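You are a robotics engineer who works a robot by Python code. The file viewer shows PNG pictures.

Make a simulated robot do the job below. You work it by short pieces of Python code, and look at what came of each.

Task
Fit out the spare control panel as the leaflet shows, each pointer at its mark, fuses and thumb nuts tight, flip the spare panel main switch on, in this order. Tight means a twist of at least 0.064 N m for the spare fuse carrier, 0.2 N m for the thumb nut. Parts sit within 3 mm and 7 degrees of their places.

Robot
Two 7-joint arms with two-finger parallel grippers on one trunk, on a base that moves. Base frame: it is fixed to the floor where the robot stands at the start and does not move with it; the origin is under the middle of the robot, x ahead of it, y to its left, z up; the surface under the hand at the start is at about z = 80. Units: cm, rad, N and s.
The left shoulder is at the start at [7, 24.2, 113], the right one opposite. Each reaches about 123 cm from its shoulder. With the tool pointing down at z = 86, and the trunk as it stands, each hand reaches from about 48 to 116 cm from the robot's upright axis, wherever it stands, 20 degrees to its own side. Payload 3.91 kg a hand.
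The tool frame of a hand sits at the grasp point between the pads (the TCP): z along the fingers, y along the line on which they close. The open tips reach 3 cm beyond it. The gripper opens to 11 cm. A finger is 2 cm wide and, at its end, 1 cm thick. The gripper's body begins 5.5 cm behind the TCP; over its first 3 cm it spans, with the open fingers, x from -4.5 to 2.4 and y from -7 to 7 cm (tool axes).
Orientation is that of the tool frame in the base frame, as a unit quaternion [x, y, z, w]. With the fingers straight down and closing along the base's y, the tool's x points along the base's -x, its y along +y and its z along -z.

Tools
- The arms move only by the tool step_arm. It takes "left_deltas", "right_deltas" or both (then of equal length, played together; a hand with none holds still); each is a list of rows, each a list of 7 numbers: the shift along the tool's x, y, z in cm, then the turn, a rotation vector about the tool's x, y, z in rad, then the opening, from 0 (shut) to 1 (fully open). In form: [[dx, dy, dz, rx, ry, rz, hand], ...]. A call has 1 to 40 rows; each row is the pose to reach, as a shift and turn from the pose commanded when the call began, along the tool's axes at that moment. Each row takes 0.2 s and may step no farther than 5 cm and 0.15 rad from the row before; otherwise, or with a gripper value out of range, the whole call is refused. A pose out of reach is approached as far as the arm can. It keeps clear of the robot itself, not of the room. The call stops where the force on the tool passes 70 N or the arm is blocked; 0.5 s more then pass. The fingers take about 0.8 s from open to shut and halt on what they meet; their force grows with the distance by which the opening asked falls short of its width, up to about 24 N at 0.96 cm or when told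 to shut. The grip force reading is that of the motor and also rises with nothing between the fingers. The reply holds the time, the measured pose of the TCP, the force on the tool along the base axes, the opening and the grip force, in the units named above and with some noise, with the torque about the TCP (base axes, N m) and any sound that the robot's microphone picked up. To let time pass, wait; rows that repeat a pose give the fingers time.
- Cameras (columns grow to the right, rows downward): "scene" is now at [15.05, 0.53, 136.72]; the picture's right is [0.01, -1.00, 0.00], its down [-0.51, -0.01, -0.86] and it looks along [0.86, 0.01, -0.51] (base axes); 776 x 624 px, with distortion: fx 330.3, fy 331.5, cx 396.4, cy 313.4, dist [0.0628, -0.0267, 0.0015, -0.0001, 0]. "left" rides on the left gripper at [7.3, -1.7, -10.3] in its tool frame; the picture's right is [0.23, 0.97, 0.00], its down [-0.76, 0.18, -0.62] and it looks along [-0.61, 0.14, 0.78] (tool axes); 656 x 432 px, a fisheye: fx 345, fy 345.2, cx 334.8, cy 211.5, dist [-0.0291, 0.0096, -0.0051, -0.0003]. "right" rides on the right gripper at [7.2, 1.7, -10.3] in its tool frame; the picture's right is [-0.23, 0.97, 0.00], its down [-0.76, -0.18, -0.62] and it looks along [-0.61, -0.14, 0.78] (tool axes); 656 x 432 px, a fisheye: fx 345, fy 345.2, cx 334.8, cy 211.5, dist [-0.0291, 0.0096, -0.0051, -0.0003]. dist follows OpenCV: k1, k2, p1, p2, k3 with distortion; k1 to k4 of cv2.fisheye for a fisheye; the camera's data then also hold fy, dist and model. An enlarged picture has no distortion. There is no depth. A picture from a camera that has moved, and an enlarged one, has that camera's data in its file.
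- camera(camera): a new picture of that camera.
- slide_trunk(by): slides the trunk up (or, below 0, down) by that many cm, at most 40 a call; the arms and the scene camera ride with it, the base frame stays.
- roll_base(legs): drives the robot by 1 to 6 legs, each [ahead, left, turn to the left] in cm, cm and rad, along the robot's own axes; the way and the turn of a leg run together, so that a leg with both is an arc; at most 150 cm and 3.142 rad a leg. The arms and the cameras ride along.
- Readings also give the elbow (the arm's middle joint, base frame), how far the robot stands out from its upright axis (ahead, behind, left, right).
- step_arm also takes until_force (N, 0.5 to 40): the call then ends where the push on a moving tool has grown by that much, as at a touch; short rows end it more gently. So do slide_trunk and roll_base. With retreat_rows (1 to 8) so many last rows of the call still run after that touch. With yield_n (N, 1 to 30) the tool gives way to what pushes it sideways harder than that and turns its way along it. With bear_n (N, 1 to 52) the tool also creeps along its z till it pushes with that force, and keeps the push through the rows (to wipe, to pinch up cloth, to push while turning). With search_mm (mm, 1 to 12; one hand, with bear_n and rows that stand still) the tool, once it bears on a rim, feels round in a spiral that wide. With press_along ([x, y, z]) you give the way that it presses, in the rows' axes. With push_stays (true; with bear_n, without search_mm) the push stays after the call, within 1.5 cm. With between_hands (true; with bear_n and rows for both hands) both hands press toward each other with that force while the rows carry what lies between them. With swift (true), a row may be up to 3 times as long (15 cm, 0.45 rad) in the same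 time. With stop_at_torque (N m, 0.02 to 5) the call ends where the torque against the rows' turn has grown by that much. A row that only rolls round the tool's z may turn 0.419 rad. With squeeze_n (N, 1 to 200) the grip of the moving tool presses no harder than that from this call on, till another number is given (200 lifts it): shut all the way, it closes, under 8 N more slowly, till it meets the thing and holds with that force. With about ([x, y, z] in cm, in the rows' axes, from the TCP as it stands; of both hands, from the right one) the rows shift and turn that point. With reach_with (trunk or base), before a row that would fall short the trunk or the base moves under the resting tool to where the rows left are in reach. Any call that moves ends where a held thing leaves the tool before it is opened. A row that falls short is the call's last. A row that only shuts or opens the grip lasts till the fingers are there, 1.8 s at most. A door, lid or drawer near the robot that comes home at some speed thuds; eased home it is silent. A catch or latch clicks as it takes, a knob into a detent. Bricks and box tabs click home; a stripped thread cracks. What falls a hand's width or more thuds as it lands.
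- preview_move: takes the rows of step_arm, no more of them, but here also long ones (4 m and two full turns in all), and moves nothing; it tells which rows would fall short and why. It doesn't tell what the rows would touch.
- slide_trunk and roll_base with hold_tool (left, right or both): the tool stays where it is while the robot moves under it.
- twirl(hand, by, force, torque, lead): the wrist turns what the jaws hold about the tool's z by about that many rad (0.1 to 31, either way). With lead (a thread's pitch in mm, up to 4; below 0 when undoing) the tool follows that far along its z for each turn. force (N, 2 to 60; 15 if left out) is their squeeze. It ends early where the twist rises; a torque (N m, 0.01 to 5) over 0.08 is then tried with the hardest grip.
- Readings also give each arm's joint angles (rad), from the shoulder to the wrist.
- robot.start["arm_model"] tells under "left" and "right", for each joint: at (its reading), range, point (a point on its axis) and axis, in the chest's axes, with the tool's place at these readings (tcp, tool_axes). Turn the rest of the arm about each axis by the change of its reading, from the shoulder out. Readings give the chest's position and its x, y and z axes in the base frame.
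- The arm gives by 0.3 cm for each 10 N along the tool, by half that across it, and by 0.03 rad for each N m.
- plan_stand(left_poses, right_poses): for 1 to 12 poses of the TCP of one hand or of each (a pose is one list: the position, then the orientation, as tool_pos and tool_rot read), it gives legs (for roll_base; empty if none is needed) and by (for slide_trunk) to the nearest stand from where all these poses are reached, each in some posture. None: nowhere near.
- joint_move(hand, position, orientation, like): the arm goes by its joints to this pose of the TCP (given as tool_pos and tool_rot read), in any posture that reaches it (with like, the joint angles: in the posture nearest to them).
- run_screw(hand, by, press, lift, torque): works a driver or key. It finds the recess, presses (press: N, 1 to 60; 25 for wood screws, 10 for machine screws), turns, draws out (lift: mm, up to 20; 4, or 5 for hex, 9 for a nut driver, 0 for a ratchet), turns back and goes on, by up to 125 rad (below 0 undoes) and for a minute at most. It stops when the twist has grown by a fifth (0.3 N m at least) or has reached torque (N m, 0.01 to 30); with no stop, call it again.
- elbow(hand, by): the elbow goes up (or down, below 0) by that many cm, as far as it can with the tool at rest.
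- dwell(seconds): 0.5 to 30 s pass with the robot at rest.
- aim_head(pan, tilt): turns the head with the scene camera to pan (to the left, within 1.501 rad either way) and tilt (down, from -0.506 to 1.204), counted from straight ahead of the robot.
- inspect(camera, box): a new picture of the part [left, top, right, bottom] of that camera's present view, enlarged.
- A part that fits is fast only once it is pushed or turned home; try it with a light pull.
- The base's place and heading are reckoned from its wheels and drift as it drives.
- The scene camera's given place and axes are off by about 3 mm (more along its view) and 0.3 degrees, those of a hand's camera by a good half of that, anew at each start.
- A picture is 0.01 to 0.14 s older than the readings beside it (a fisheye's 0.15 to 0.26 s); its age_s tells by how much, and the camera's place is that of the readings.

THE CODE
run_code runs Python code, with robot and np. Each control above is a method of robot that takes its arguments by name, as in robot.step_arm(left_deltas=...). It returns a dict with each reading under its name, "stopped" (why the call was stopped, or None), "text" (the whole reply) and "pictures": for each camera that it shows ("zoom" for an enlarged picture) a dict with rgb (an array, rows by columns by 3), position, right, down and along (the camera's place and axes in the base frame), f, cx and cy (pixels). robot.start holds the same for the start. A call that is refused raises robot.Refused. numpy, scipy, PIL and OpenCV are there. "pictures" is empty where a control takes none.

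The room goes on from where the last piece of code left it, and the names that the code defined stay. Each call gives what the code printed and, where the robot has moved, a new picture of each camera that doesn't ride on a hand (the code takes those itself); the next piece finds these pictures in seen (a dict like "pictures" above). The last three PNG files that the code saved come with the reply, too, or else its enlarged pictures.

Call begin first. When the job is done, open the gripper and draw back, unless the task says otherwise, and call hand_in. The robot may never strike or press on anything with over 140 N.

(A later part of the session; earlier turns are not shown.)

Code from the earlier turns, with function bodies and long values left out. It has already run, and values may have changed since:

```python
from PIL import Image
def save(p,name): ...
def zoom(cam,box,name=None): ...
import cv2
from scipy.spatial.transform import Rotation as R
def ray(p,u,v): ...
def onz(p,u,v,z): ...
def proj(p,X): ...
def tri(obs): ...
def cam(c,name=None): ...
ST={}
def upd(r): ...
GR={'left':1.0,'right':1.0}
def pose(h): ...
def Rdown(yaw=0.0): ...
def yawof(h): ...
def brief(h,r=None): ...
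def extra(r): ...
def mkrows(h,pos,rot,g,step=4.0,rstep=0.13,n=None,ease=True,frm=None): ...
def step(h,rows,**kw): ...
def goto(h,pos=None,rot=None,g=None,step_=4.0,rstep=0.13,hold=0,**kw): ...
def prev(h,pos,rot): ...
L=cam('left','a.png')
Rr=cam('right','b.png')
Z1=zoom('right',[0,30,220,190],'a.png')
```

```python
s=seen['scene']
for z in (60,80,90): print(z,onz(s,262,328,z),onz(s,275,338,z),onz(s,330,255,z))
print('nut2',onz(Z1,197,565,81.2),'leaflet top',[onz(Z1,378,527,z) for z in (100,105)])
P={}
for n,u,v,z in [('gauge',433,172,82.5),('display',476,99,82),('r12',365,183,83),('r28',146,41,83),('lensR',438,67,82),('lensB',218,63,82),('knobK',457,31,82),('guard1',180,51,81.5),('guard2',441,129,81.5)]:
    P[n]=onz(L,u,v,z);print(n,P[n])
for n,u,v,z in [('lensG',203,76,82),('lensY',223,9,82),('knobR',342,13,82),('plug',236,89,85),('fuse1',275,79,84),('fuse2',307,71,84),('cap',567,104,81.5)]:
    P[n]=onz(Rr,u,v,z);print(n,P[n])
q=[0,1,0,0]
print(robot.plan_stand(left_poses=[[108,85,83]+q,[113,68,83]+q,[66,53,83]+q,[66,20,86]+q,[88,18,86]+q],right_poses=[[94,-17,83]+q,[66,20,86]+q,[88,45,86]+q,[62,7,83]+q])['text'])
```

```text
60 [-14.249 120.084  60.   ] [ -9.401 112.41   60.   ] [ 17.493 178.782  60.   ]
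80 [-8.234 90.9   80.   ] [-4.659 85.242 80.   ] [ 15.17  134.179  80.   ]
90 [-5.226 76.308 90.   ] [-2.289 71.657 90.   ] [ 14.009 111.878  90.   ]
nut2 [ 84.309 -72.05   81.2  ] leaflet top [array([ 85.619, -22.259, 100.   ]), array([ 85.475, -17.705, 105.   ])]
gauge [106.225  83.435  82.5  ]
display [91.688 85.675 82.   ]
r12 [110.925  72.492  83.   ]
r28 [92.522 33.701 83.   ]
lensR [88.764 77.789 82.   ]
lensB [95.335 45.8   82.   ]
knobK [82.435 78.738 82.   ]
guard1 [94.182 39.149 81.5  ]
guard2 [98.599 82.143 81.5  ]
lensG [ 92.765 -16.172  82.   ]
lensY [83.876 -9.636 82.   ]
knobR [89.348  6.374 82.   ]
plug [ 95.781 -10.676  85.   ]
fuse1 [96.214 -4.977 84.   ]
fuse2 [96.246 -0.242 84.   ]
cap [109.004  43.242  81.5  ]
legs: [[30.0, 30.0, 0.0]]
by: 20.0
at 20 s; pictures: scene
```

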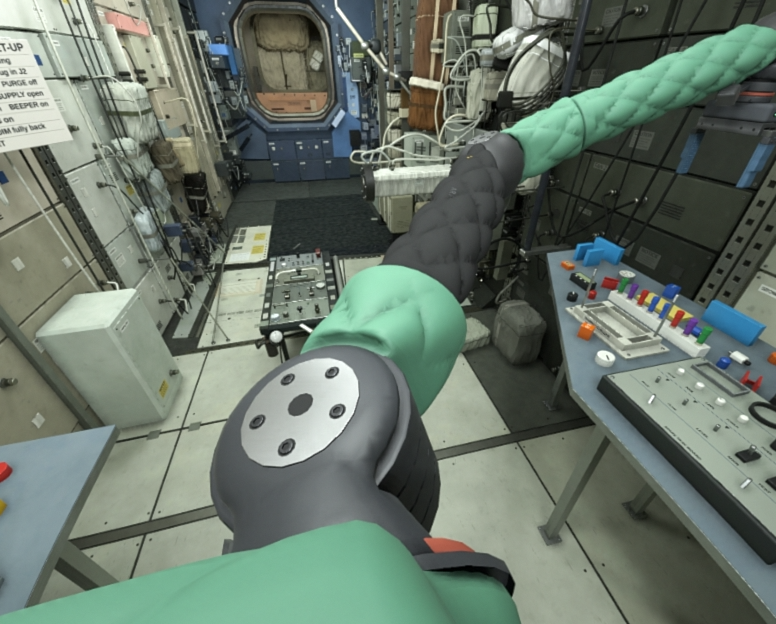

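```python
goto('left',[68,42,121],Rdown(0)); brief('left')
goto('right',[66,-28,121],Rdown(0)); brief('right')
r=upd(robot.roll_base(legs=[[12,25,0]])); print(r['text'])
r=upd(robot.aim_head(pan=0.1,tilt=0.65))
```

```text
>> ["left joints allow a turn about the tool's z of: [3.665, -2.269]"]
left pos [ 67.97  42.03 120.89] yaw 0.1 zax [ 0.004  0.004 -1.   ] F [ 0.7 -0.3 -0.5] T [0.02 0.01 0.01] gap 11.01 gf 0.1 stop None
  >> ["right joints allow a turn about the tool's z of: [5.236, -0.873]"]
right pos [ 65.96 -28.39 120.93] yaw 0.0 zax [ 0.002  0.    -1.   ] F [-0.2 -0.5 -0.5] T [-0.03  0.01 -0.03] gap 11.0 gf 0.1 stop None
time: 28.1
left_tool_pos: [80.01, 67.05, 120.82]
left_tool_rot: [0.0, 1.0, 0.002, 0.0]
left_contact_force: [-1.0, -0.6, 0.1]
left_wrist_torque: [-0.02, 0.0, -0.03]
left_finger_gap: 11.01
left_gripper_force: 0.1
left_joint angles: [1.906, 1.143, -1.463, 1.864, 1.829, -1.918, 0.775]
left_elbow: [43.38, 96.94, 121.94]
right_tool_pos: [78.08, -3.3, 120.88]
right_tool_rot: [0.0, 1.0, 0.0, 0.001]
right_contact_force: [-0.2, 0.2, 0.6]
right_wrist_torque: [-0.02, 0.03, 0.03]
right_finger_gap: 11.0
right_gripper_force: 0.0
right_joint angles: [1.899, 0.991, -1.438, 1.967, -1.244, 1.864, -2.107]
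right_elbow: [49.72, -42.52, 124.01]
trunk travel left (down, up): [-57.7, 36.3]
robot x, y, heading: [12.27, 25.27, 0.004]
stands out: [74.6, 27.0, 80.7, 76.0]
chest position: [12.98, 25.08, 113.56]
chest axes: [[1.0, -0.0002, -0.0083], [0.0002, 1.0, -0.0009], [0.0083, 0.0009, 1.0]]
head pan, tilt: [1.302, 0.599]
at 30 s; pictures: scene
```

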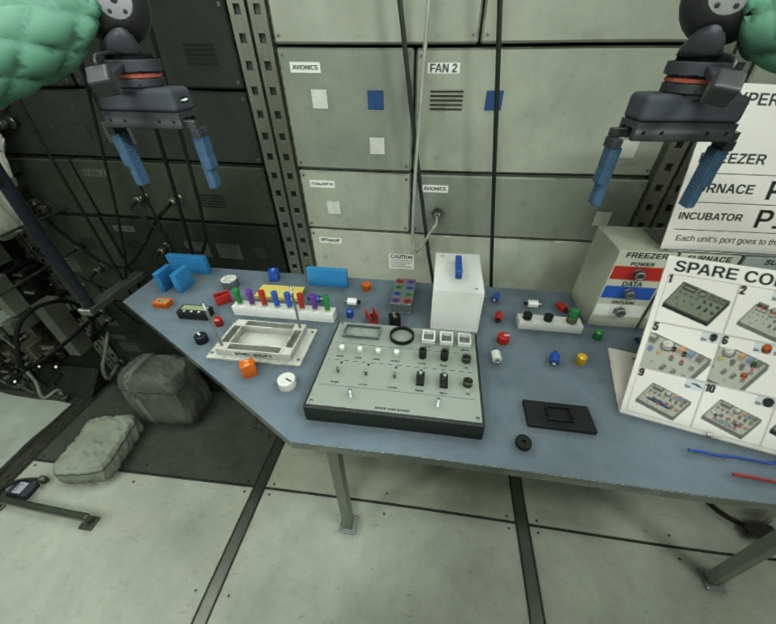

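```python
def ortho(p,z,c,half,res=None,N=700):
    # picture: up = +x, left = +y ; c=(x,y)
    res=2*half/N
    jj,ii=np.meshgrid(np.arange(N),np.arange(N))
    X=np.stack([c[0]-(ii-(N-1)/2)*res,c[1]-(jj-(N-1)/2)*res,np.full(ii.shape,float(z))],-1).reshape(-1,3)
    uv=proj(p,X).reshape(N,N,2).astype(np.float32)
    return cv2.remap(p['rgb'],uv[...,0],uv[...,1],cv2.INTER_CUBIC)
def o2w(u,v,c,half,N=700):
    res=2*half/N; return np.array([c[0]-(v-(N-1)/2)*res,c[1]-(u-(N-1)/2)*res])
def w2o(X,c,half,N=700):
    res=2*half/N; X=np.array(X); return np.stack([(c[1]-X[...,1])/res+(N-1)/2,(c[0]-X[...,0])/res+(N-1)/2],-1)
CAMN={'left':dict(pos=[7.3,-1.7,-10.3]),'right':dict(pos=[7.2,1.7,-10.3])}
RAW={}
def rawcam(h):
    r=robot.camera(camera=h); p=r['pictures'][h]; return p,r
p,r=rawcam('left'); print(r.keys(), r['text'])
goto('left',[76,32,108],Rdown(0)); brief('left')
L=cam('left','a.png')
Image.fromarray(ortho(L,83.5,(77,30),22)).save('b.png')
```

```text
dict_keys(['stopped', 'text', 'taken', 'pictures']) taken
  >> ["left joints allow a turn about the tool's z of: [4.363, -1.571]"]
left pos [ 76.25  32.06 108.15] yaw 0.0 zax [ 0.  0. -1.] F [ 0.2 -0.1 -0.3] T [0. 0. 0.] gap 11.01 gf 0.0 stop None
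at 33 s; pictures: scene, a.png, b.png
```

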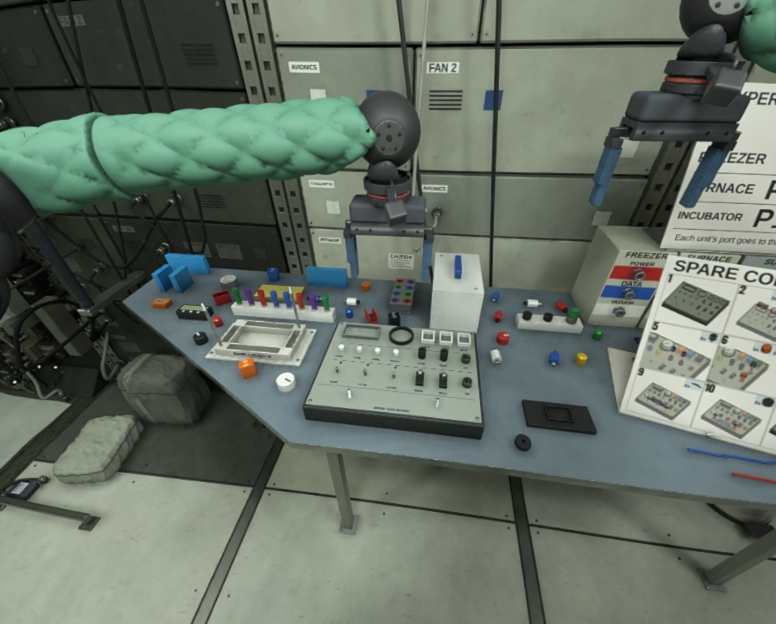

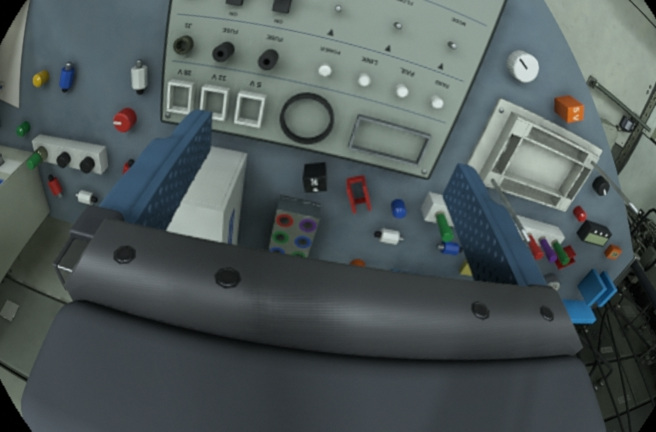

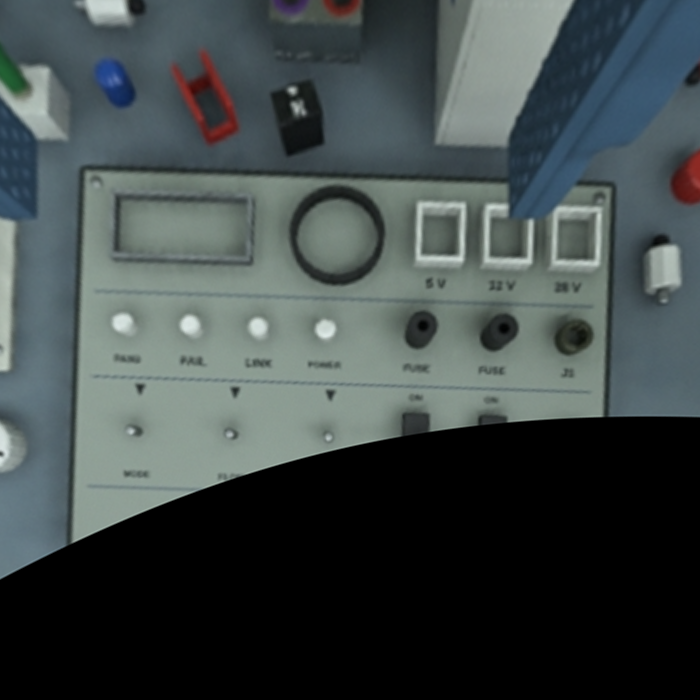

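```python
DELTA={'left':np.zeros(6),'right':np.zeros(6),'scene':np.zeros(6)}
def corr(p,d):
    M=np.stack([p['right'],p['down'],p['along']],1).astype(float)
    U,_,Vt=np.linalg.svd(M);M=U@Vt
    q=dict(p); q['position']=np.array(p['position'])+M@d[:3]
    M=M@R.from_rotvec(d[3:6]).as_matrix()
    q['right'],q['down'],q['along']=M[:,0],M[:,1],M[:,2]
    return q
def look(h,X,rad,name=None,raw=False):
    p0=robot.camera(camera=h)['pictures'][h]
    pc=corr(p0,DELTA[h]); uv=proj(pc,X); dist=np.linalg.norm(np.array(X)-pc['position'])
    s=max(rad/dist*p0['f'],20); H,W=p0['rgb'].shape[:2]
    box=[max(0,uv[0]-s),max(0,uv[1]-s),min(W,uv[0]+s),min(H,uv[1]+s)]
    p=zoom(h,box,name)
    return p if raw else corr(p,DELTA[h])
def settle(h,pos,rot,g=None,tol=0.04,n=3,**kw):
    r=goto(h,pos,rot,g,**kw)
    for i in range(n):
        if r['stopped']: break
        p,q=pose(h)
        if np.linalg.norm(p-np.array(pos))<tol and (q.inv()*rot).magnitude()<0.004: break
        r=goto(h,pos,rot,g,hold=1)
    return r
_extra=extra
def extra(r): return [l for l in _extra(r) if 'joints allow a turn' not in l]
for i in range(5):
    p=look('left',[78,30,83.5],7,raw=True); print(p['position'],np.round(p['right'],4).tolist(),np.round(p['along'],4).tolist(),p['f'],p['cx'],p['cy'],p['rgb'].shape)
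save(p,'a.png')
Image.fromarray(ortho(p,83.5,(78,30),10)).save('b.png')
for i in range(4):
    upd(robot.dwell(seconds=0.5)); print(ST['left_tool_pos'],ST['left_tool_rot'])
```

```text
[ 68.93  30.5  118.59] [-0.2272, 0.9738, -0.0017] [0.6068, 0.1402, -0.7824] 1320.4 442.0 970.2 (656, 656, 3)
[ 68.93  30.5  118.59] [-0.2272, 0.9738, -0.0017] [0.6068, 0.1402, -0.7824] 1320.4 442.0 970.2 (656, 656, 3)
[ 68.93  30.5  118.59] [-0.2272, 0.9738, -0.0017] [0.6068, 0.1402, -0.7824] 1320.4 442.0 970.2 (656, 656, 3)
[ 68.93  30.5  118.59] [-0.2272, 0.9738, -0.0017] [0.6068, 0.1402, -0.7824] 1320.4 442.0 970.2 (656, 656, 3)
[ 68.93  30.5  118.59] [-0.2272, 0.9738, -0.0017] [0.6068, 0.1402, -0.7824] 1320.4 442.0 970.2 (656, 656, 3)
[76.25, 32.05, 108.15] [0.0, 1.0, 0.0, 0.0]
[76.25, 32.05, 108.15] [0.0, 1.0, 0.0, 0.0]
[76.25, 32.04, 108.15] [0.0, 1.0, 0.0, 0.0]
[76.25, 32.05, 108.15] [0.0, 1.0, 0.0, 0.0]
at 35 s; pictures: scene, a.png, b.png
```

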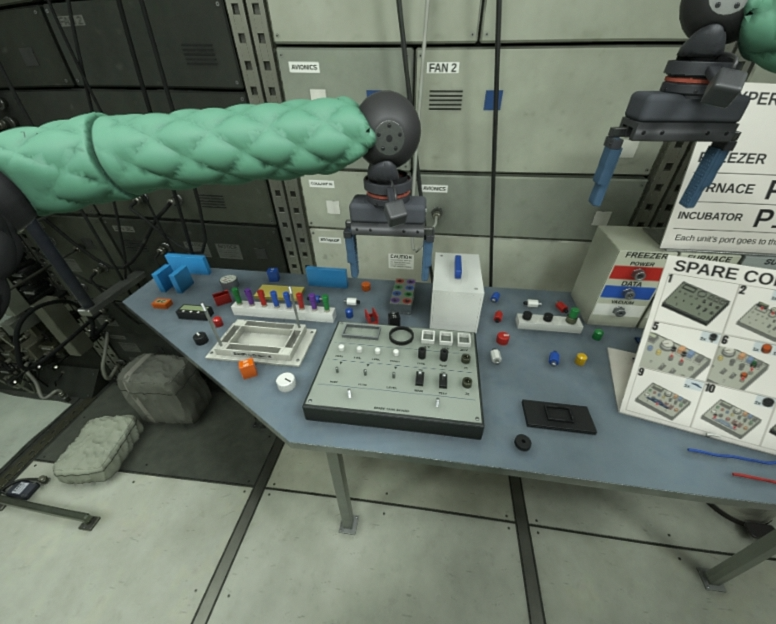

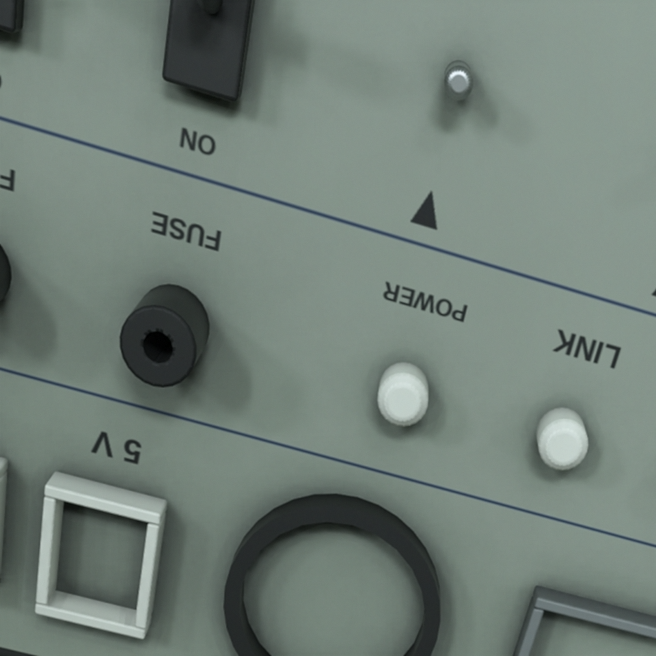

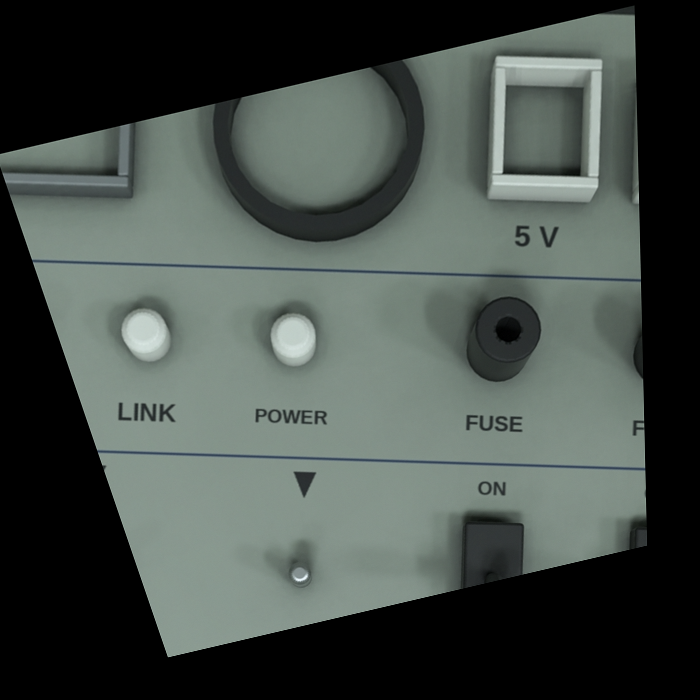

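```python
CAL={'left':[],'right':[]}
T0=np.array([76.5,32,83.5])
def calview(h,yaw,hh,T=T0,ang=20):
    ahead=(hh+10.3)*np.tan(np.radians(ang))-7.3
    f=np.array([np.cos(np.radians(yaw)),np.sin(np.radians(yaw)),0])
    goto(h,T-f*ahead+[0,0,hh],Rdown(yaw)); upd(robot.dwell(seconds=0.5))
    p=look(h,T,7.5,raw=True); CAL[h].append(p); brief(h)
for yaw,hh in [(0,24),(0,13),(60,14),(0,18),(-60,14),(-120,14),(-180,13),(-180,24),(-90,24)]:
    calview('left',yaw,hh)
def tile(ims,name,nc=3,sz=None):
    if sz: ims=[cv2.resize(i,(sz,sz),interpolation=cv2.INTER_AREA) for i in ims]
    while len(ims)%nc: ims=ims+[np.zeros_like(ims[0])]
    Image.fromarray(np.vstack([np.hstack(ims[i:i+nc]) for i in range(0,len(ims),nc)])).save(name)
tile([ortho(p,83.5,T0,9,N=360) for p in CAL['left']],'a.png')
```

```text
left pos [ 71.17  32.07 107.57] yaw 0.0 zax [ 0.  0. -1.] F [ 0.1 -0.2  0. ] T [-0.03  0.01  0.  ] gap 11.01 gf 0.2 stop None
left pos [75.2  32.03 96.36] yaw 0.0 zax [ 0.  0. -1.] F [0.1 0.1 0.1] T [ 0.01 -0.03 -0.02] gap 11.01 gf 0.1 stop None
left pos [75.87 30.63 97.64] yaw 60.2 zax [-0.007  0.    -1.   ] F [ 0.  -0.5  0.4] T [-0.02 -0.02 -0.04] gap 11.01 gf 0.0 stop None
left pos [ 73.43  31.9  101.4 ] yaw 0.2 zax [ 0.006 -0.002 -1.   ] F [-0.1 -0.1  0.7] T [-0.01  0.    0.  ] gap 11.01 gf 0.1 stop None
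left pos [75.74 33.37 97.47] yaw -60.2 zax [-0.    -0.004 -1.   ] F [-0.1  0.3 -0.5] T [ 0.02 -0.02  0.01] gap 11.01 gf 0.1 stop None
left pos [77.32 33.36 97.45] yaw -120.3 zax [ 0.002  0.001 -1.   ] F [0.6 0.6 0.5] T [-0.03  0.   -0.02] gap 11.01 gf 0.1 stop None
left pos [77.64 31.94 96.5 ] yaw -180.0 zax [-0.004  0.004 -1.   ] F [0.4 0.8 0.1] T [0.   0.   0.02] gap 11.01 gf 0.1 stop None
left pos [ 81.55  32.04 107.5 ] yaw -179.9 zax [ 0.004 -0.002 -1.   ] F [-0.8 -0.6  0.4] T [-0.02  0.05  0.  ] gap 11.01 gf 0.2 stop None
left pos [ 76.62  37.27 107.59] yaw -90.0 zax [ 0.     0.003 -1.   ] F [-0.1 -1.2  0.8] T [-0.04 -0.01 -0.01] gap 11.01 gf 0.0 stop None
at 58 s; pictures: scene, a.png
```

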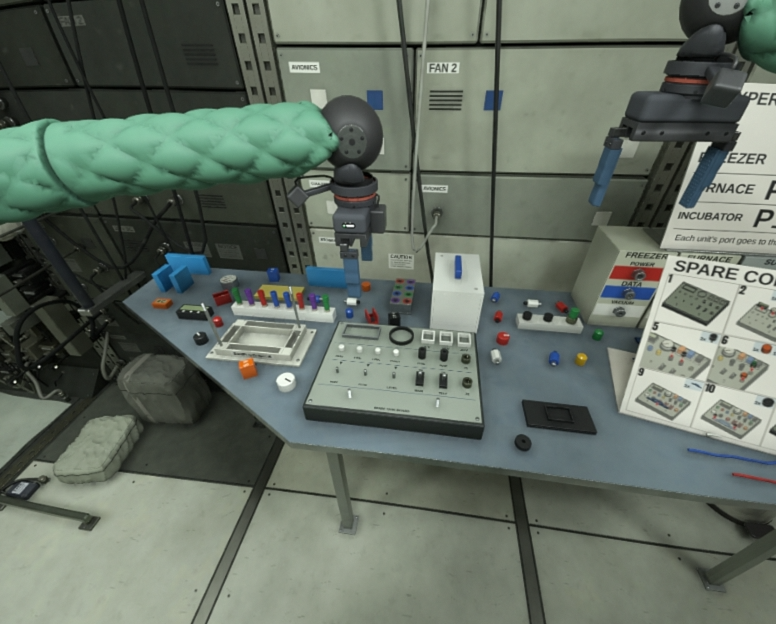

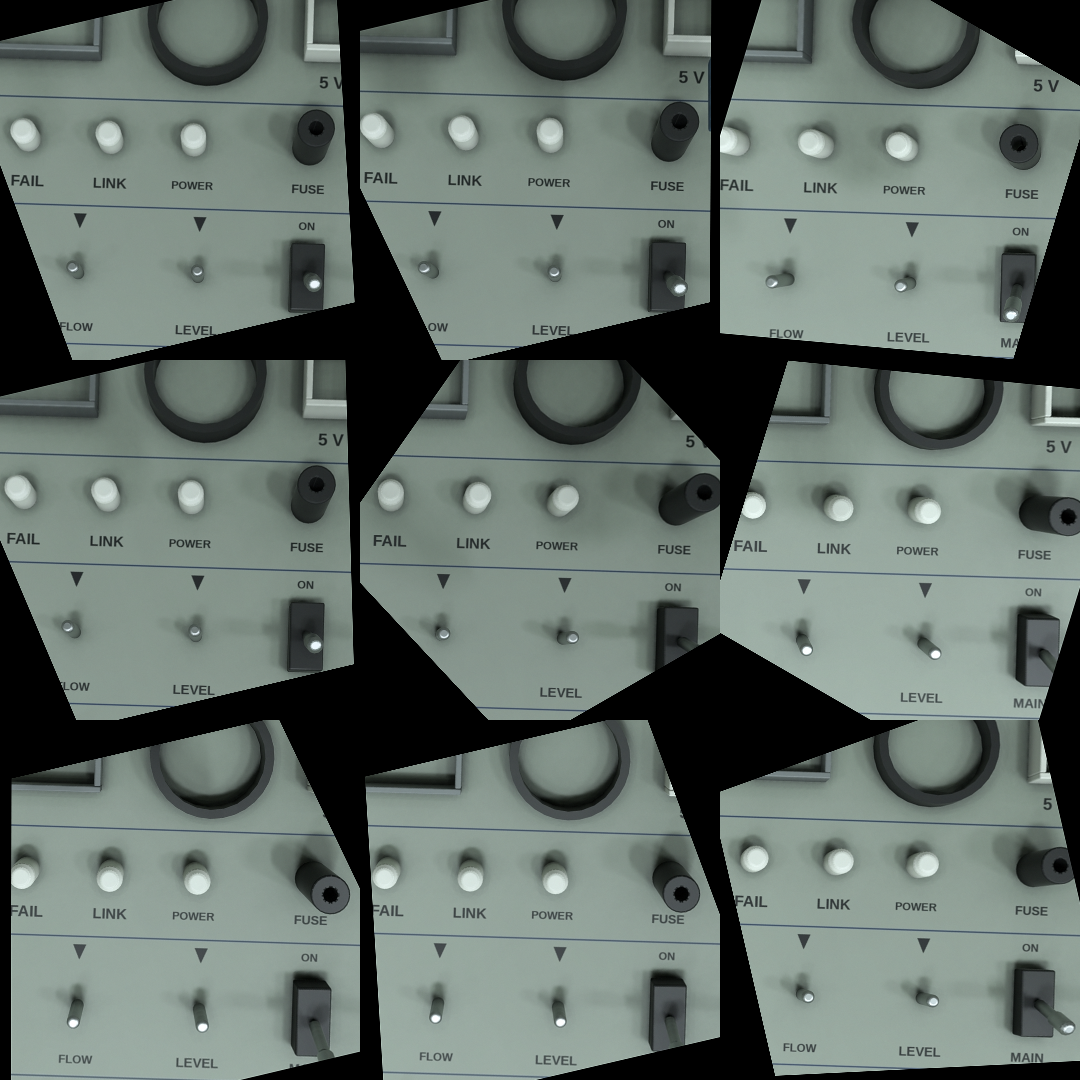

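```python
goto('left',[70,62,112],Rdown(0)); brief('left')
goto('right',[72,10,112],Rdown(0)); brief('right')
for yaw,hh in [(0,24),(0,13),(45,14),(0,18),(-60,14),(-120,14),(-180,13),(-180,24),(-90,24)]:
    calview('right',yaw,hh)
goto('right',[68,2,112],Rdown(0)); brief('right')
tile([ortho(p,83.5,T0,9,N=360) for p in CAL['right']],'a.png')
FE={'FAIL':(27,181),'LINK':(110,183),'POWER':(192,185),'FUSE':(307,189),'ON':(306,226),'t2':(80,220),'t3':(200,223),'LEVEL':(195,329),'5':(338,83)}
FE={k:np.r_[o2w(*v,T0,9,360),83.5] for k,v in FE.items()}
def gray(im): return cv2.cvtColor(im,cv2.COLOR_RGB2GRAY).astype(np.float32)
def match(tpl,im):
    m=cv2.matchTemplate(im,tpl,cv2.TM_CCOEFF_NORMED); _,mx,_,(x,y)=cv2.minMaxLoc(m)
    dx=dy=0
    if 0<x<m.shape[1]-1: dx=0.5*(m[y,x-1]-m[y,x+1])/(m[y,x-1]-2*m[y,x]+m[y,x+1])
    if 0<y<m.shape[0]-1: dy=0.5*(m[y-1,x]-m[y+1,x])/(m[y-1,x]-2*m[y,x]+m[y+1,x])
    return mx,x+dx+(tpl.shape[1]-1)/2,y+dy+(tpl.shape[0]-1)/2
from scipy.optimize import least_squares
def solve_cal(z0,D0):
    ref=corr(CAL['left'][0],D0['left'])
    obs=[];X0={}
    for k,X in FE.items():
        uv=proj(CAL['left'][0],X); Xr=onz(ref,*uv,z0); X0[k]=Xr
        tpl=gray(ortho(ref,z0,Xr,0.6,N=60))
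        if tpl.min()<3: continue
        for h in CAL:
            for i,p in enumerate(CAL[h]):
                pc=corr(p,D0[h]); im=gray(ortho(pc,z0,Xr,1.4,N=140))
                mx,u,v=match(tpl,im)
                if mx>0.85:
                    W=np.r_[o2w(u,v,Xr,1.4,140),z0]; obs.append((k,h,i,proj(pc,W)))
    ks=sorted({o[0] for o in obs})
    def f(x,det=False):
        D={'left':x[:6],'right':x[6:12]}; res=[]
        for k,h,i,uv in obs:
            j=ks.index(k); X=np.r_[x[15+2*j:17+2*j],0]; X[2]=x[12]+x[13]*(X[0]-76)+x[14]*(X[1]-32)
            W=onz(corr(CAL[h][i],D[h]),*uv,X[2]); res.append((W-X)[:2])
        if det: return np.array(res)
        return np.r_[np.ravel(res)/0.02,x[:3]/0.2,x[3:6]/0.004,x[6:9]/0.2,x[9:12]/0.004,x[13:15]/0.01]
    x0=np.r_[D0['left'],D0['right'],z0,0,0,np.ravel([X0[k][:2] for k in ks])]
    s=least_squares(f,x0,loss='soft_l1'); x=s.x; res=f(x,True)
    print(len(obs),'rms',res.std(0),'L',np.round(x[:6],4).tolist(),'R',np.round(x[6:12],4).tolist(),'z',x[12:15])
    for h in CAL:
        print(h,[np.round(np.mean([r for r,o in zip(res,obs) if o[1]==h and o[2]==i],0),3).tolist() for i in range(len(CAL[h]))])
    return x,ks
x,ks=solve_cal(83.5,DELTA)
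x,ks=solve_cal(x[12],{'left':x[:6],'right':x[6:12]})
```

```text
left pos [ 69.8   61.87 111.95] yaw 0.1 zax [ 0.    -0.008 -1.   ] F [-0.3  0.6 -0.1] T [-0.03  0.    0.01] gap 11.01 gf 0.0 stop None
right pos [ 72.04  10.16 111.95] yaw 0.0 zax [ 0.002  0.    -1.   ] F [-0.3 -0.4  0.1] T [-0.01 -0.01 -0.01] gap 11.0 gf 0.1 stop None
right pos [ 71.29  32.   107.49] yaw -0.0 zax [-0.002 -0.004 -1.   ] F [ 0.  -0.7 -0.3] T [ 0.01 -0.01  0.  ] gap 11.0 gf 0.1 stop None
right pos [75.26 31.95 96.52] yaw -0.0 zax [-0.002 -0.004 -1.   ] F [ 1.5 -0.3 -0.7] T [-0.02  0.02  0.01] gap 11.0 gf 0.1 stop None
right pos [75.41 30.98 97.4 ] yaw 44.7 zax [ 0.006  0.002 -1.   ] F [-0.4 -0.3 -0.1] T [ 0.   -0.02 -0.05] gap 11.0 gf 0.0 stop None
right pos [ 73.49  32.06 101.63] yaw 0.6 zax [-0.004  0.002 -1.   ] F [ 0.4 -0.6  0.3] T [ 0.01 -0.02 -0.02] gap 11.0 gf 0.1 stop None
right pos [75.85 33.28 97.44] yaw -60.2 zax [-0.006 -0.003 -1.   ] F [-0.2  0.9 -0.6] T [0.01 0.04 0.05] gap 11.0 gf 0.1 stop None
right pos [77.18 33.43 97.55] yaw -119.8 zax [ 0.011  0.002 -1.   ] F [ 0.3  0.7 -0.9] T [ 0.02 -0.04  0.  ] gap 11.0 gf 0.1 stop None
right pos [77.63 31.81 96.61] yaw 180.0 zax [-0.008  0.    -1.   ] F [-0.2  0.  -0.2] T [0.   0.01 0.  ] gap 11.0 gf 0.0 stop None
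right pos [ 81.66  32.09 107.42] yaw 179.5 zax [ 0.002 -0.    -1.   ] F [-0.3  0.7  0. ] T [ 0.03 -0.01  0.  ] gap 11.0 gf 0.0 stop None
right pos [ 76.58  37.04 107.52] yaw -89.8 zax [ 0.004 -0.001 -1.   ] F [-0.1  0.4 -0.2] T [-0.01  0.04 -0.01] gap 11.0 gf 0.1 stop None
right pos [ 67.94   1.91 111.88] yaw 0.1 zax [-0.004  0.006 -1.   ] F [ 0.  -1.  -0.4] T [0.02 0.   0.01] gap 11.0 gf 0.0 stop None
123 rms [0.057 0.095] L [-0.1939, 0.2382, -0.2929, -0.0071, 0.0049, -0.0009] R [-0.1223, 0.3916, -0.2404, 0.0035, 0.0059, 0.0025] z [85.27   0.     0.002]
left [[0.001, -0.02], [0.064, 0.042], [-0.006, 0.091], [0.036, 0.035], [-0.046, -0.001], [0.013, 0.098], [0.042, 0.114], [-0.03, 0.076], [0.139, 0.069]]
right [[-0.009, 0.006], [-0.033, -0.133], [-0.075, 0.017], [-0.001, -0.2], [-0.047, -0.153], [0.037, -0.113], [-0.018, -0.057], [0.111, -0.149], [-0.067, -0.05]]
123 rms [0.058 0.095] L [-0.1935, 0.2435, -0.2904, -0.0071, 0.0049, -0.0009] R [-0.1219, 0.397, -0.2371, 0.0036, 0.0058, 0.0026] z [85.286 -0.     0.002]
left [[0.001, -0.02], [0.063, 0.042], [-0.006, 0.09], [0.036, 0.035], [-0.046, -0.001], [0.013, 0.099], [0.042, 0.114], [-0.029, 0.076], [0.139, 0.07]]
right [[-0.009, 0.006], [-0.033, -0.132], [-0.075, 0.017], [-0.001, -0.2], [-0.047, -0.153], [0.037, -0.113], [-0.018, -0.058], [0.111, -0.149], [-0.067, -0.049]]
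at 90 s; pictures: scene, a.png
```

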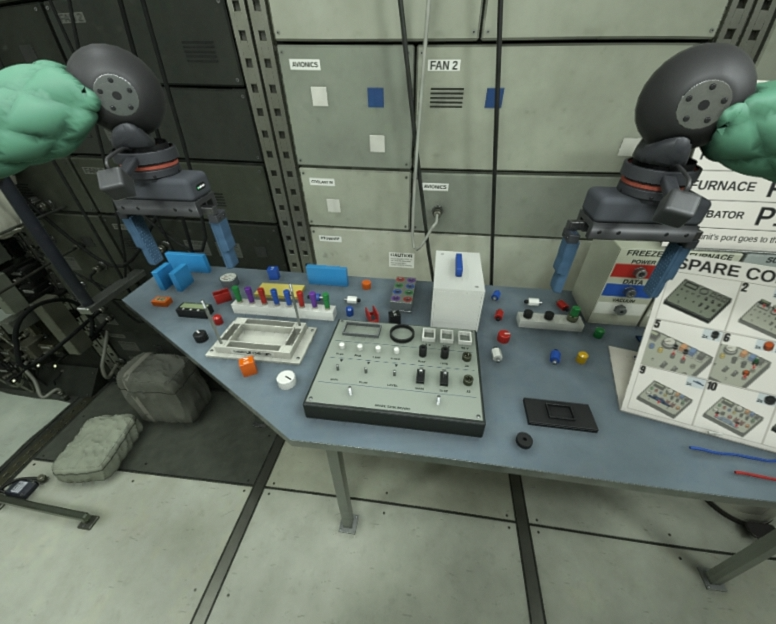

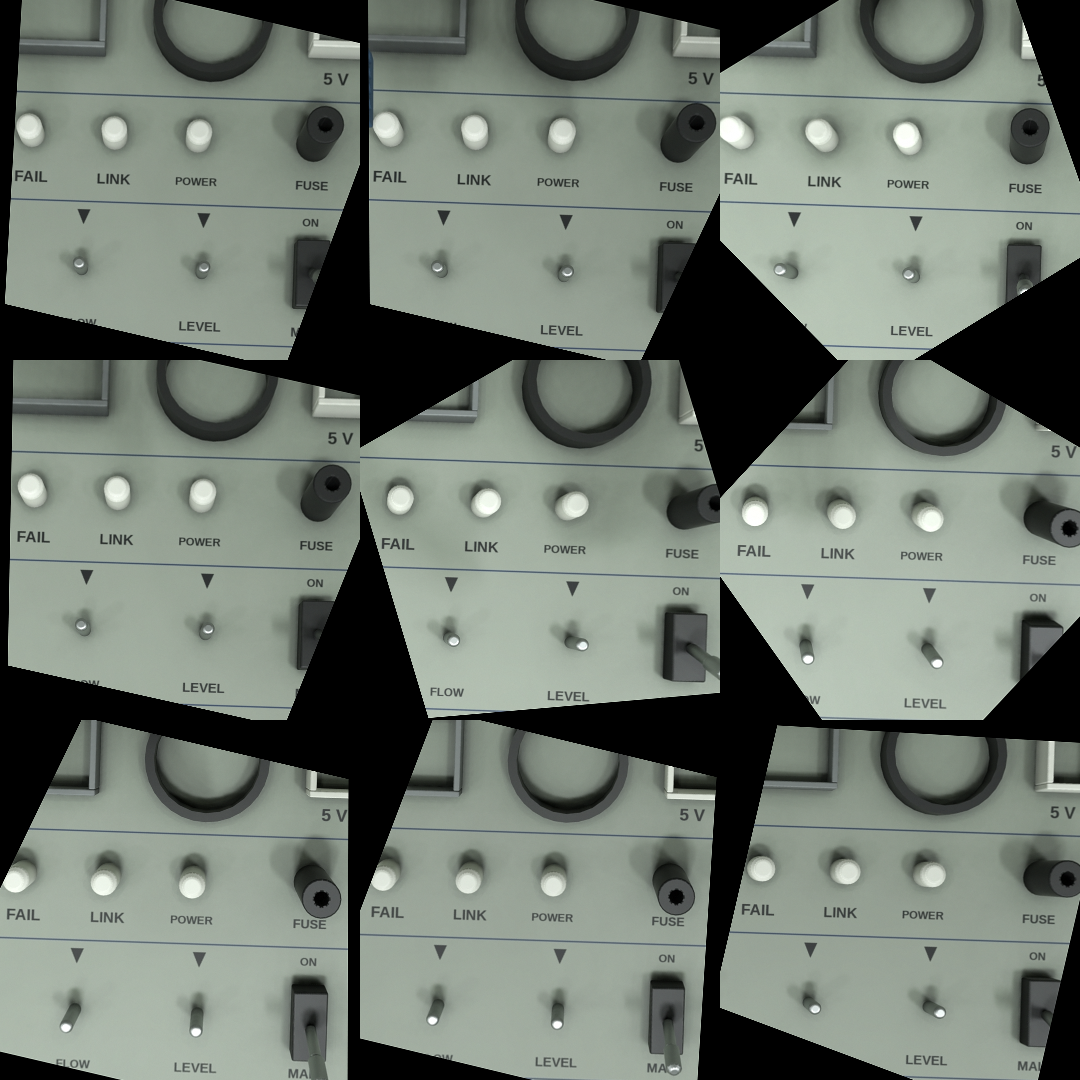

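```python
def get_obs(z0,D0):
    ref=corr(CAL['left'][0],D0['left']); obs=[];X0={}
    for k,X in FE.items():
        uv=proj(CAL['left'][0],X); Xr=onz(ref,*uv,z0); X0[k]=Xr
        tpl=gray(ortho(ref,z0,Xr,0.6,N=60))
        if tpl.min()<3: continue
        for h in CAL:
            for i,p in enumerate(CAL[h]):
                pc=corr(p,D0[h]); im=gray(ortho(pc,z0,Xr,1.4,N=140))
                mx,u,v=match(tpl,im)
                if mx>0.85:
                    W=np.r_[o2w(u,v,Xr,1.4,140),z0]; obs.append((k,h,i,proj(pc,W)))
    return obs,X0
obs,X0=get_obs(85.28,{'left':x[:6],'right':x[6:12]})
ks=sorted({o[0] for o in obs}); nk=len(ks)
def wcorr(p,w,c):  # world-frame small motion about point c
    Q=R.from_rotvec(w[3:6]); q=dict(p); q['position']=c+Q.apply(np.array(p['position'])-c)+w[:3]
    for k in('right','down','along'): q[k]=Q.apply(p[k])
    return q
def f(x,det=False):
    D={'left':x[:6],'right':x[6:12]}; Wh={'left':x[15:21],'right':x[21:27]}; F=x[27:27+2*nk].reshape(-1,2); V=x[27+2*nk:].reshape(2,9,6); res=[]
    pc={}
    for a,h in enumerate(CAL):
        for i,p in enumerate(CAL[h]):
            pc[h,i]=wcorr(corr(p,D[h]),Wh[h]+V[a,i],np.r_[76.5,32,p['position'][2]+9])
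    for k,h,i,uv in obs:
        X=np.r_[F[ks.index(k)],0]; X[2]=x[12]+x[13]*(X[0]-76)+x[14]*(X[1]-32)
        res.append((onz(pc[h,i],*uv,X[2])-X)[:2])
    if det: return np.array(res),V
    sg=np.r_[[0.05]*3,[0.0015]*3]; sh=np.r_[[0.15]*3,[0.004]*3]
    return np.r_[np.ravel(res)/0.006,x[:3]/0.2,x[3:6]/0.003,x[6:9]/0.2,x[9:12]/0.003,x[13:15]/0.005,x[15:21]/sh,x[21:27]/sh,np.ravel(V/sg)]
x0=np.r_[x[:15],np.zeros(12),np.ravel([X0[k][:2] for k in ks]),np.zeros(108)]
s=least_squares(f,x0,x_scale='jac',max_nfev=10); y=s.x; res,V=f(y,True)
sd=np.sqrt(np.diag(np.linalg.inv(s.jac.T@s.jac)))
print(res.std(0)); print('L',np.round(y[:6],4).tolist(),np.round(sd[:6],4).tolist()); print('R',np.round(y[6:12],4).tolist(),np.round(sd[6:12],4).tolist()); print(y[12:15],sd[12:15]); print(np.round(y[15:27],4).tolist()); print(V.std((0,1))*1000)
DELTA['left']=y[:6].copy();DELTA['right']=y[6:12].copy()
def grip(h,g,n=1,**kw): return step(h,[[0,0,0,0,0,0,g]]*n,**kw)
def t2w(h,v): p,q=pose(h); return p+q.apply(v)
def mark(p,pts,col=(255,0,0),im=None):
    im=p['rgb'].copy() if im is None else im
    for X in pts:
        u,v=proj(p,X); cv2.drawMarker(im,(int(round(u)),int(round(v))),col,cv2.MARKER_CROSS,9,1)
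    return im
ims=[]
for h in ('left','right'):
    grip(h,0.1); upd(robot.dwell(seconds=0.5)); brief(h); p=look(h,t2w(h,[0,0,1]),3); g=ST[h+'_finger_gap']/2
    Image.fromarray(mark(p,[t2w(h,[a,b*g,c]) for a in(-1,0,1) for b in(-1,1) for c in(0,3)])).save(h+'.png')
```

```text
[0.001 0.001]
L [-0.0542, 0.0655, 0.0426, -0.0017, 0.0002, 0.0003] [0.0417, 0.1085, 0.1312, 0.0012, 0.0018, 0.0022]
R [0.0562, -0.0244, -0.0217, -0.001, 0.0002, -0.0009] [0.0408, 0.1094, 0.1314, 0.0013, 0.0018, 0.0022]
[84.679 -0.001  0.   ] [0.189 0.002 0.002]
[-0.0014, -0.0779, 0.001, -0.0003, 0.001, -0.0005, 0.0014, 0.0779, -0.001, -0.0002, 0.0002, 0.0005]
[23.987 28.853 41.501  0.88   0.755  1.   ]
left pos [ 69.88  61.88 111.77] yaw 0.1 zax [-0.004 -0.008 -1.   ] F [0.2 0.3 0. ] T [ 0.    0.01 -0.03] gap 1.12 gf 0.0 stop None
right pos [ 67.98   1.91 111.88] yaw 0.0 zax [-0.006  0.002 -1.   ] F [ 0.5  0.5 -0.2] T [ 0.01 -0.02 -0.01] gap 1.11 gf 0.0 stop None
at 94 s; pictures: scene, left.png, right.png
```

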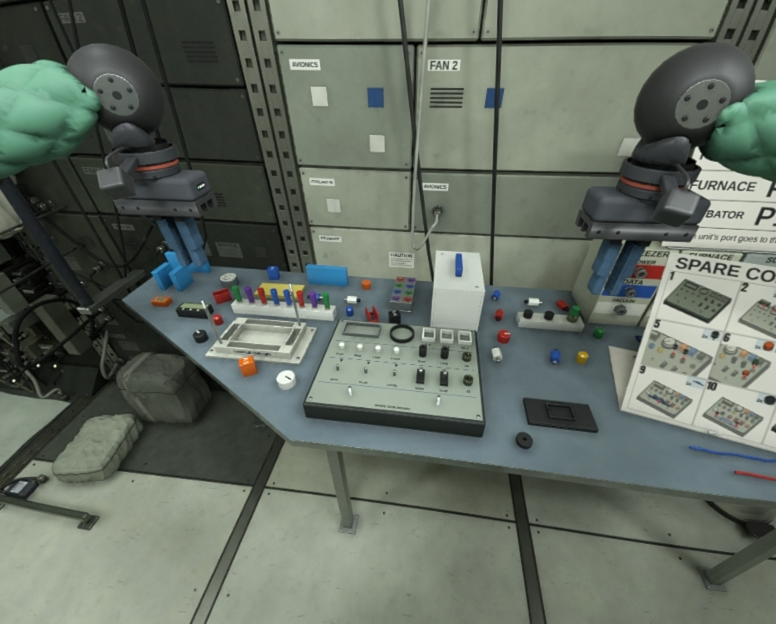

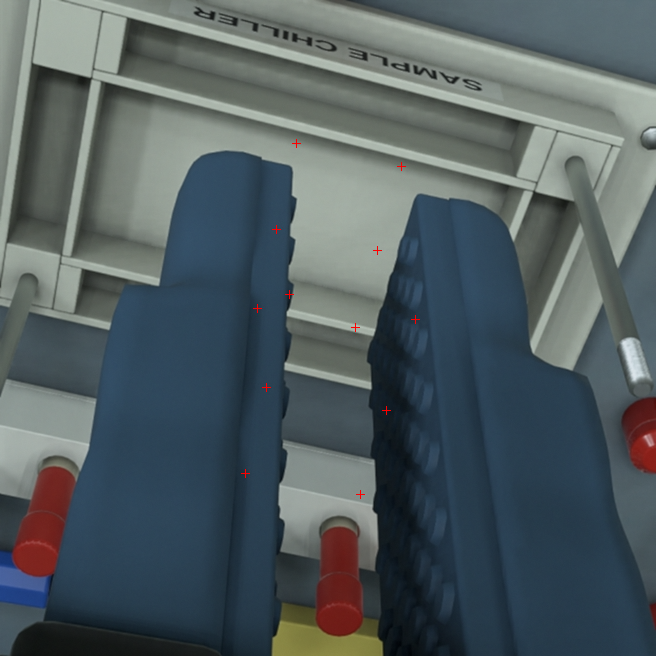

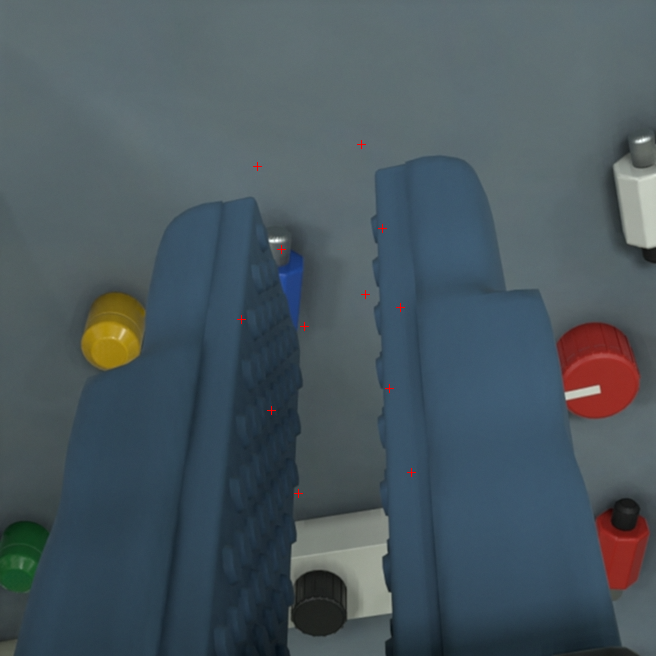

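```python
ZP=84.7
grip('right',1.0); grip('left',1.0)
def mosaic(ps,z,c,half,N):
    acc=np.zeros((N,N,3));w=np.zeros((N,N,1))
    for p in ps:
        q=dict(p); H,W=p['rgb'].shape[:2]; yy,xx=np.mgrid[:H,:W]
        q['rgb']=np.clip(np.minimum(np.minimum(xx,W-1-xx),np.minimum(yy,H-1-yy))-2,0,255).astype(np.float32)
        m=np.maximum(ortho(q,z,c,half,N=N),0)[...,None]**2
        acc+=m*ortho(p,z,c,half,N=N); w+=m
    return (acc/np.maximum(w,1e-6)).astype(np.uint8)
goto('left',[67,31,116],Rdown(0)); upd(robot.dwell(seconds=0.5)); brief('left')
MAPV=[look('left',[x_,y_,ZP],6.5) for x_ in(67,75,83) for y_ in(43,35,27,19)]
MC=(75,30.5);MH=18;MN=1440
MAP=mosaic(MAPV,ZP,MC,MH,MN); Image.fromarray(MAP).save('a.png')
```

```text
left pos [ 67.22  31.   116.27] yaw 0.0 zax [ 0.  0. -1.] F [ 0.6 -0.5 -0.1] T [0.   0.   0.02] gap 11.02 gf 0.1 stop None
at 99 s; pictures: scene, a.png
```

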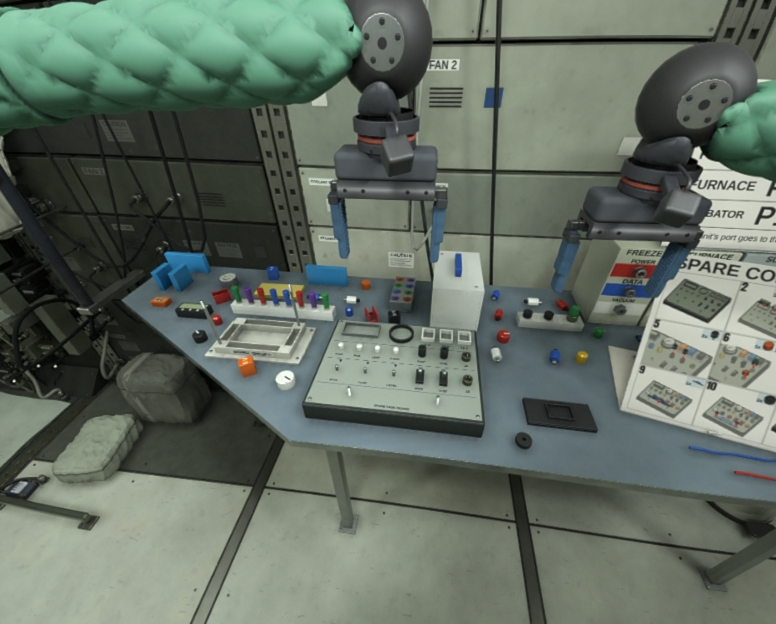

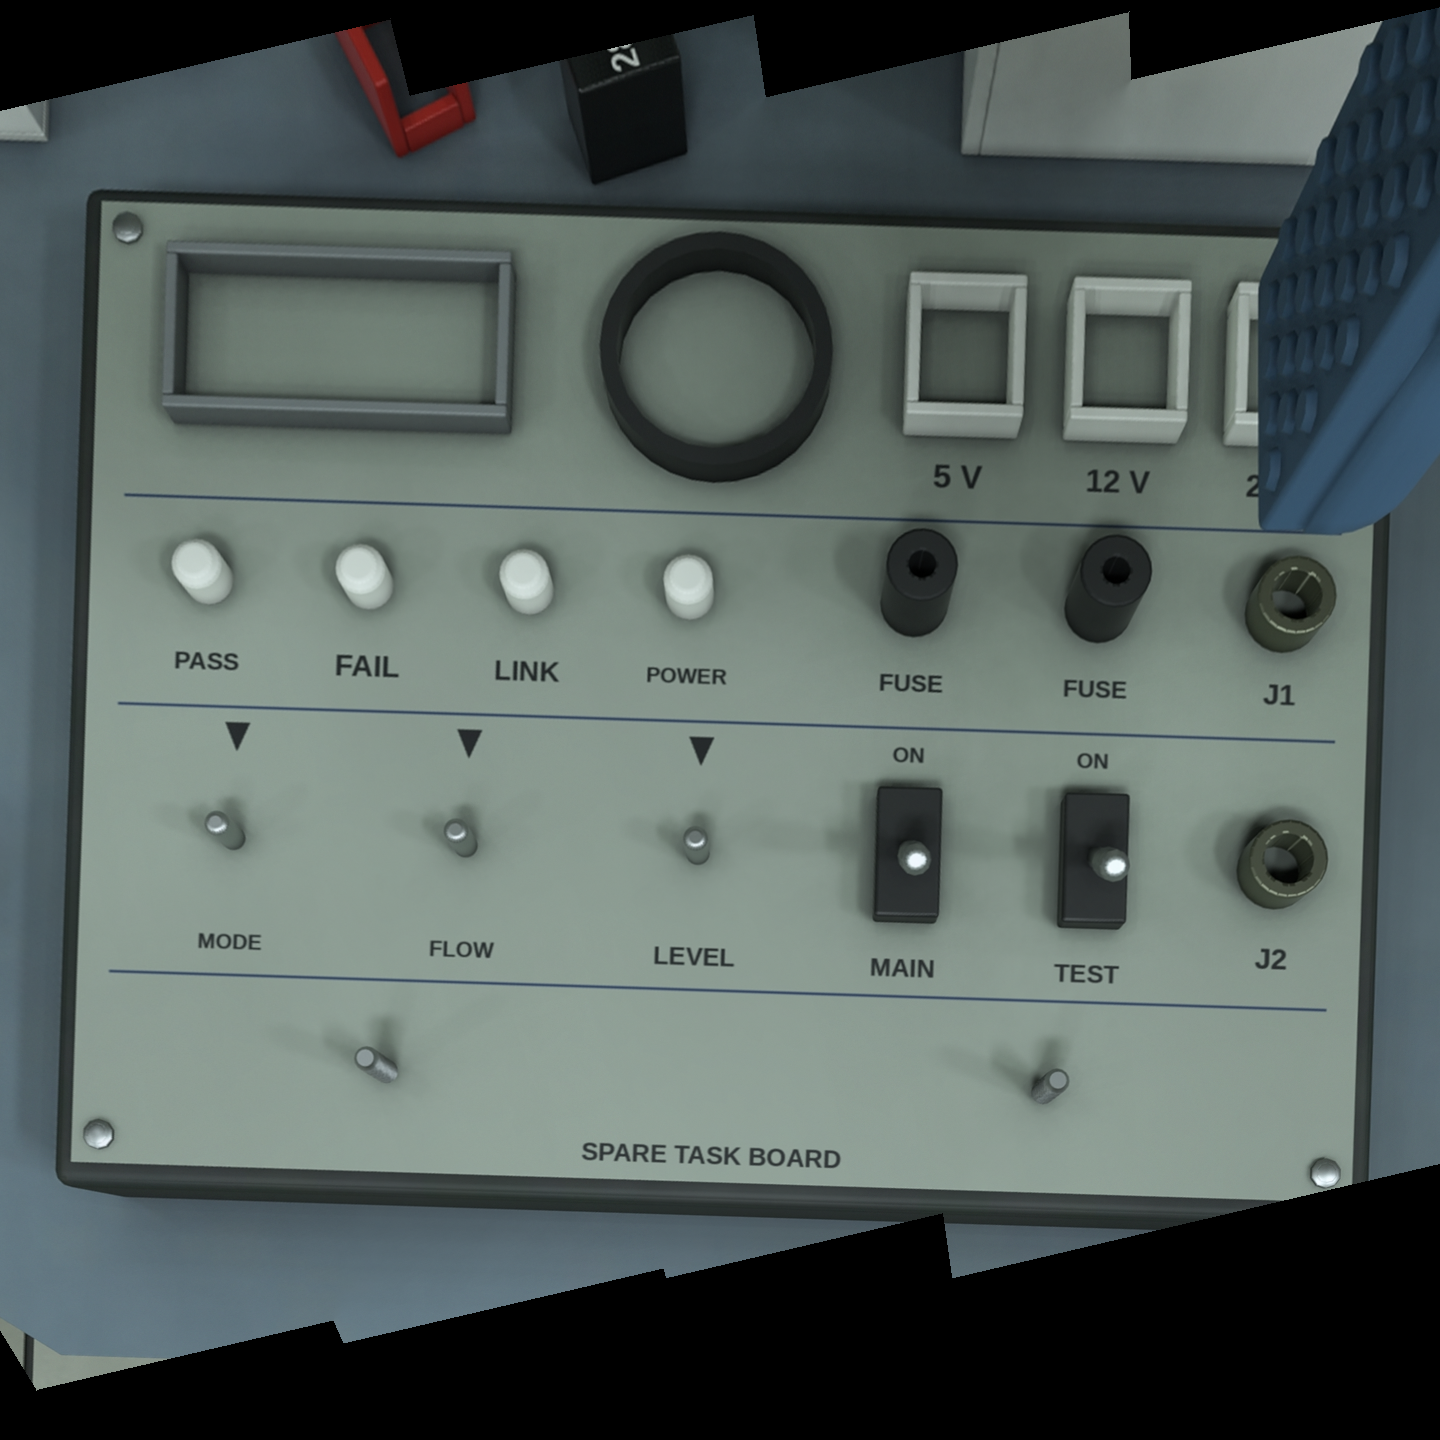

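```python
PYAW=-1.84
FEAT={'PASS':(206,661),'FAIL':(366,666),'LINK':(527,671),'POWER':(686,675),'FUSE1':(910,683),'FUSE2':(1094,689),'J1':(1279,695),'5V':(957,477),'12V':(1117,482),'ON1':(908,755),'ON2':(1092,761),'t1':(237,734),'t2':(469,741),'t3':(701,749),'MODE':(229,941),'FLOW':(461,949),'LEVEL':(693,956),'MAIN':(902,968),'TEST':(1086,974),'J2':(1270,959),'SPARE':(622,1153),'TASK':(708,1156),'BOARD':(795,1158)}
FEAT={k:np.r_[o2w(*v,MC,MH,MN),ZP] for k,v in FEAT.items()}
def mapcrop(X,half):
    N=int(round(2*half/0.025)); u,v=w2o(np.array(X[:2]),MC,MH,MN)
    return cv2.getRectSubPix(MAP,(N,N),(float(u),float(v)))
TPL={k:gray(mapcrop(X,0.55)) for k,X in FEAT.items()}
def featobs(ps,srch=0.7,thr=0.86):
    out=[]
    for p in ps:
        H,W=p['rgb'].shape[:2]
        for k,X in FEAT.items():
            if (X-p['position'])@p['along']<1: continue
            u,v=proj(p,X)
            if not(10<u<W-10 and 10<v<H-10): continue
            N=int(round(2*(0.55+srch)/0.025)); hf=N*0.025/2
            mx,a,b=match(TPL[k],gray(ortho(p,ZP,X,hf,N=N)))
            if mx>thr: out.append((k,p,proj(p,np.r_[o2w(a,b,X,hf,N),ZP]),mx))
    return out
def register(ps,srch=0.7,verbose=True,thr=0.86):
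    # returns w: correction of the camera pose (about the camera) into the map frame
    ob=featobs(ps,srch,thr); c=np.array(ps[0]['position'])
    if not ob: print('no features'); return None,None
    def f(w): return np.r_[np.ravel([(onz(wcorr(p,w,c),*uv,ZP)-FEAT[k])[:2] for k,p,uv,_ in ob])/0.006,w[:3]/0.3,w[3:]/np.array([0.003,0.003,0.005])]
    s=least_squares(f,np.zeros(6),x_scale=np.r_[[.1]*3,[.003]*3],loss='soft_l1'); w=s.x
    if verbose: print('reg',sorted({o[0] for o in ob}),'w',np.round(w[:3],3),np.round(w[3:],4).tolist(),'rms %.3f'%(np.sqrt(np.mean(f(w)[:-6]**2))*0.006))
    return w,[wcorr(p,w,c) for p in ps]
goto('left',[83,29,116],Rdown(-90))
goto('left',[83,29,116],Rdown(-179)); upd(robot.dwell(seconds=0.5)); brief('left')
MAPV2=[look('left',[x_,y_,ZP],6.5) for x_ in(67,75,83) for y_ in(43,35,27,19)]
w,MAPV2c=register(MAPV2)
MAP2=mosaic(MAPV2c,ZP,MC,MH,MN); Image.fromarray(MAP2).save('a.png'); print(MAPV[0]['position'],MAPV2c[0]['position'])
```

```text
left pos [ 83.07  29.11 115.92] yaw -179.0 zax [ 0.004 -0.002 -1.   ] F [0.4 0.1 0.6] T [ 0.01 -0.02 -0.01] gap 11.02 gf 0.1 stop None
reg ['12V', '5V', 'BOARD', 'FAIL', 'FLOW', 'FUSE2', 'J1', 'J2', 'LEVEL', 'LINK', 'ON1', 'ON2', 'PASS', 'POWER', 'SPARE', 'TASK', 'TEST', 't1', 't2', 't3'] w [ 0.091 -0.221  0.097] [0.0005, 0.0008, -0.0006] rms 0.006
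[ 60.028  29.295 126.658] [ 90.282  30.823 126.364]
at 106 s; pictures: scene, a.png
```

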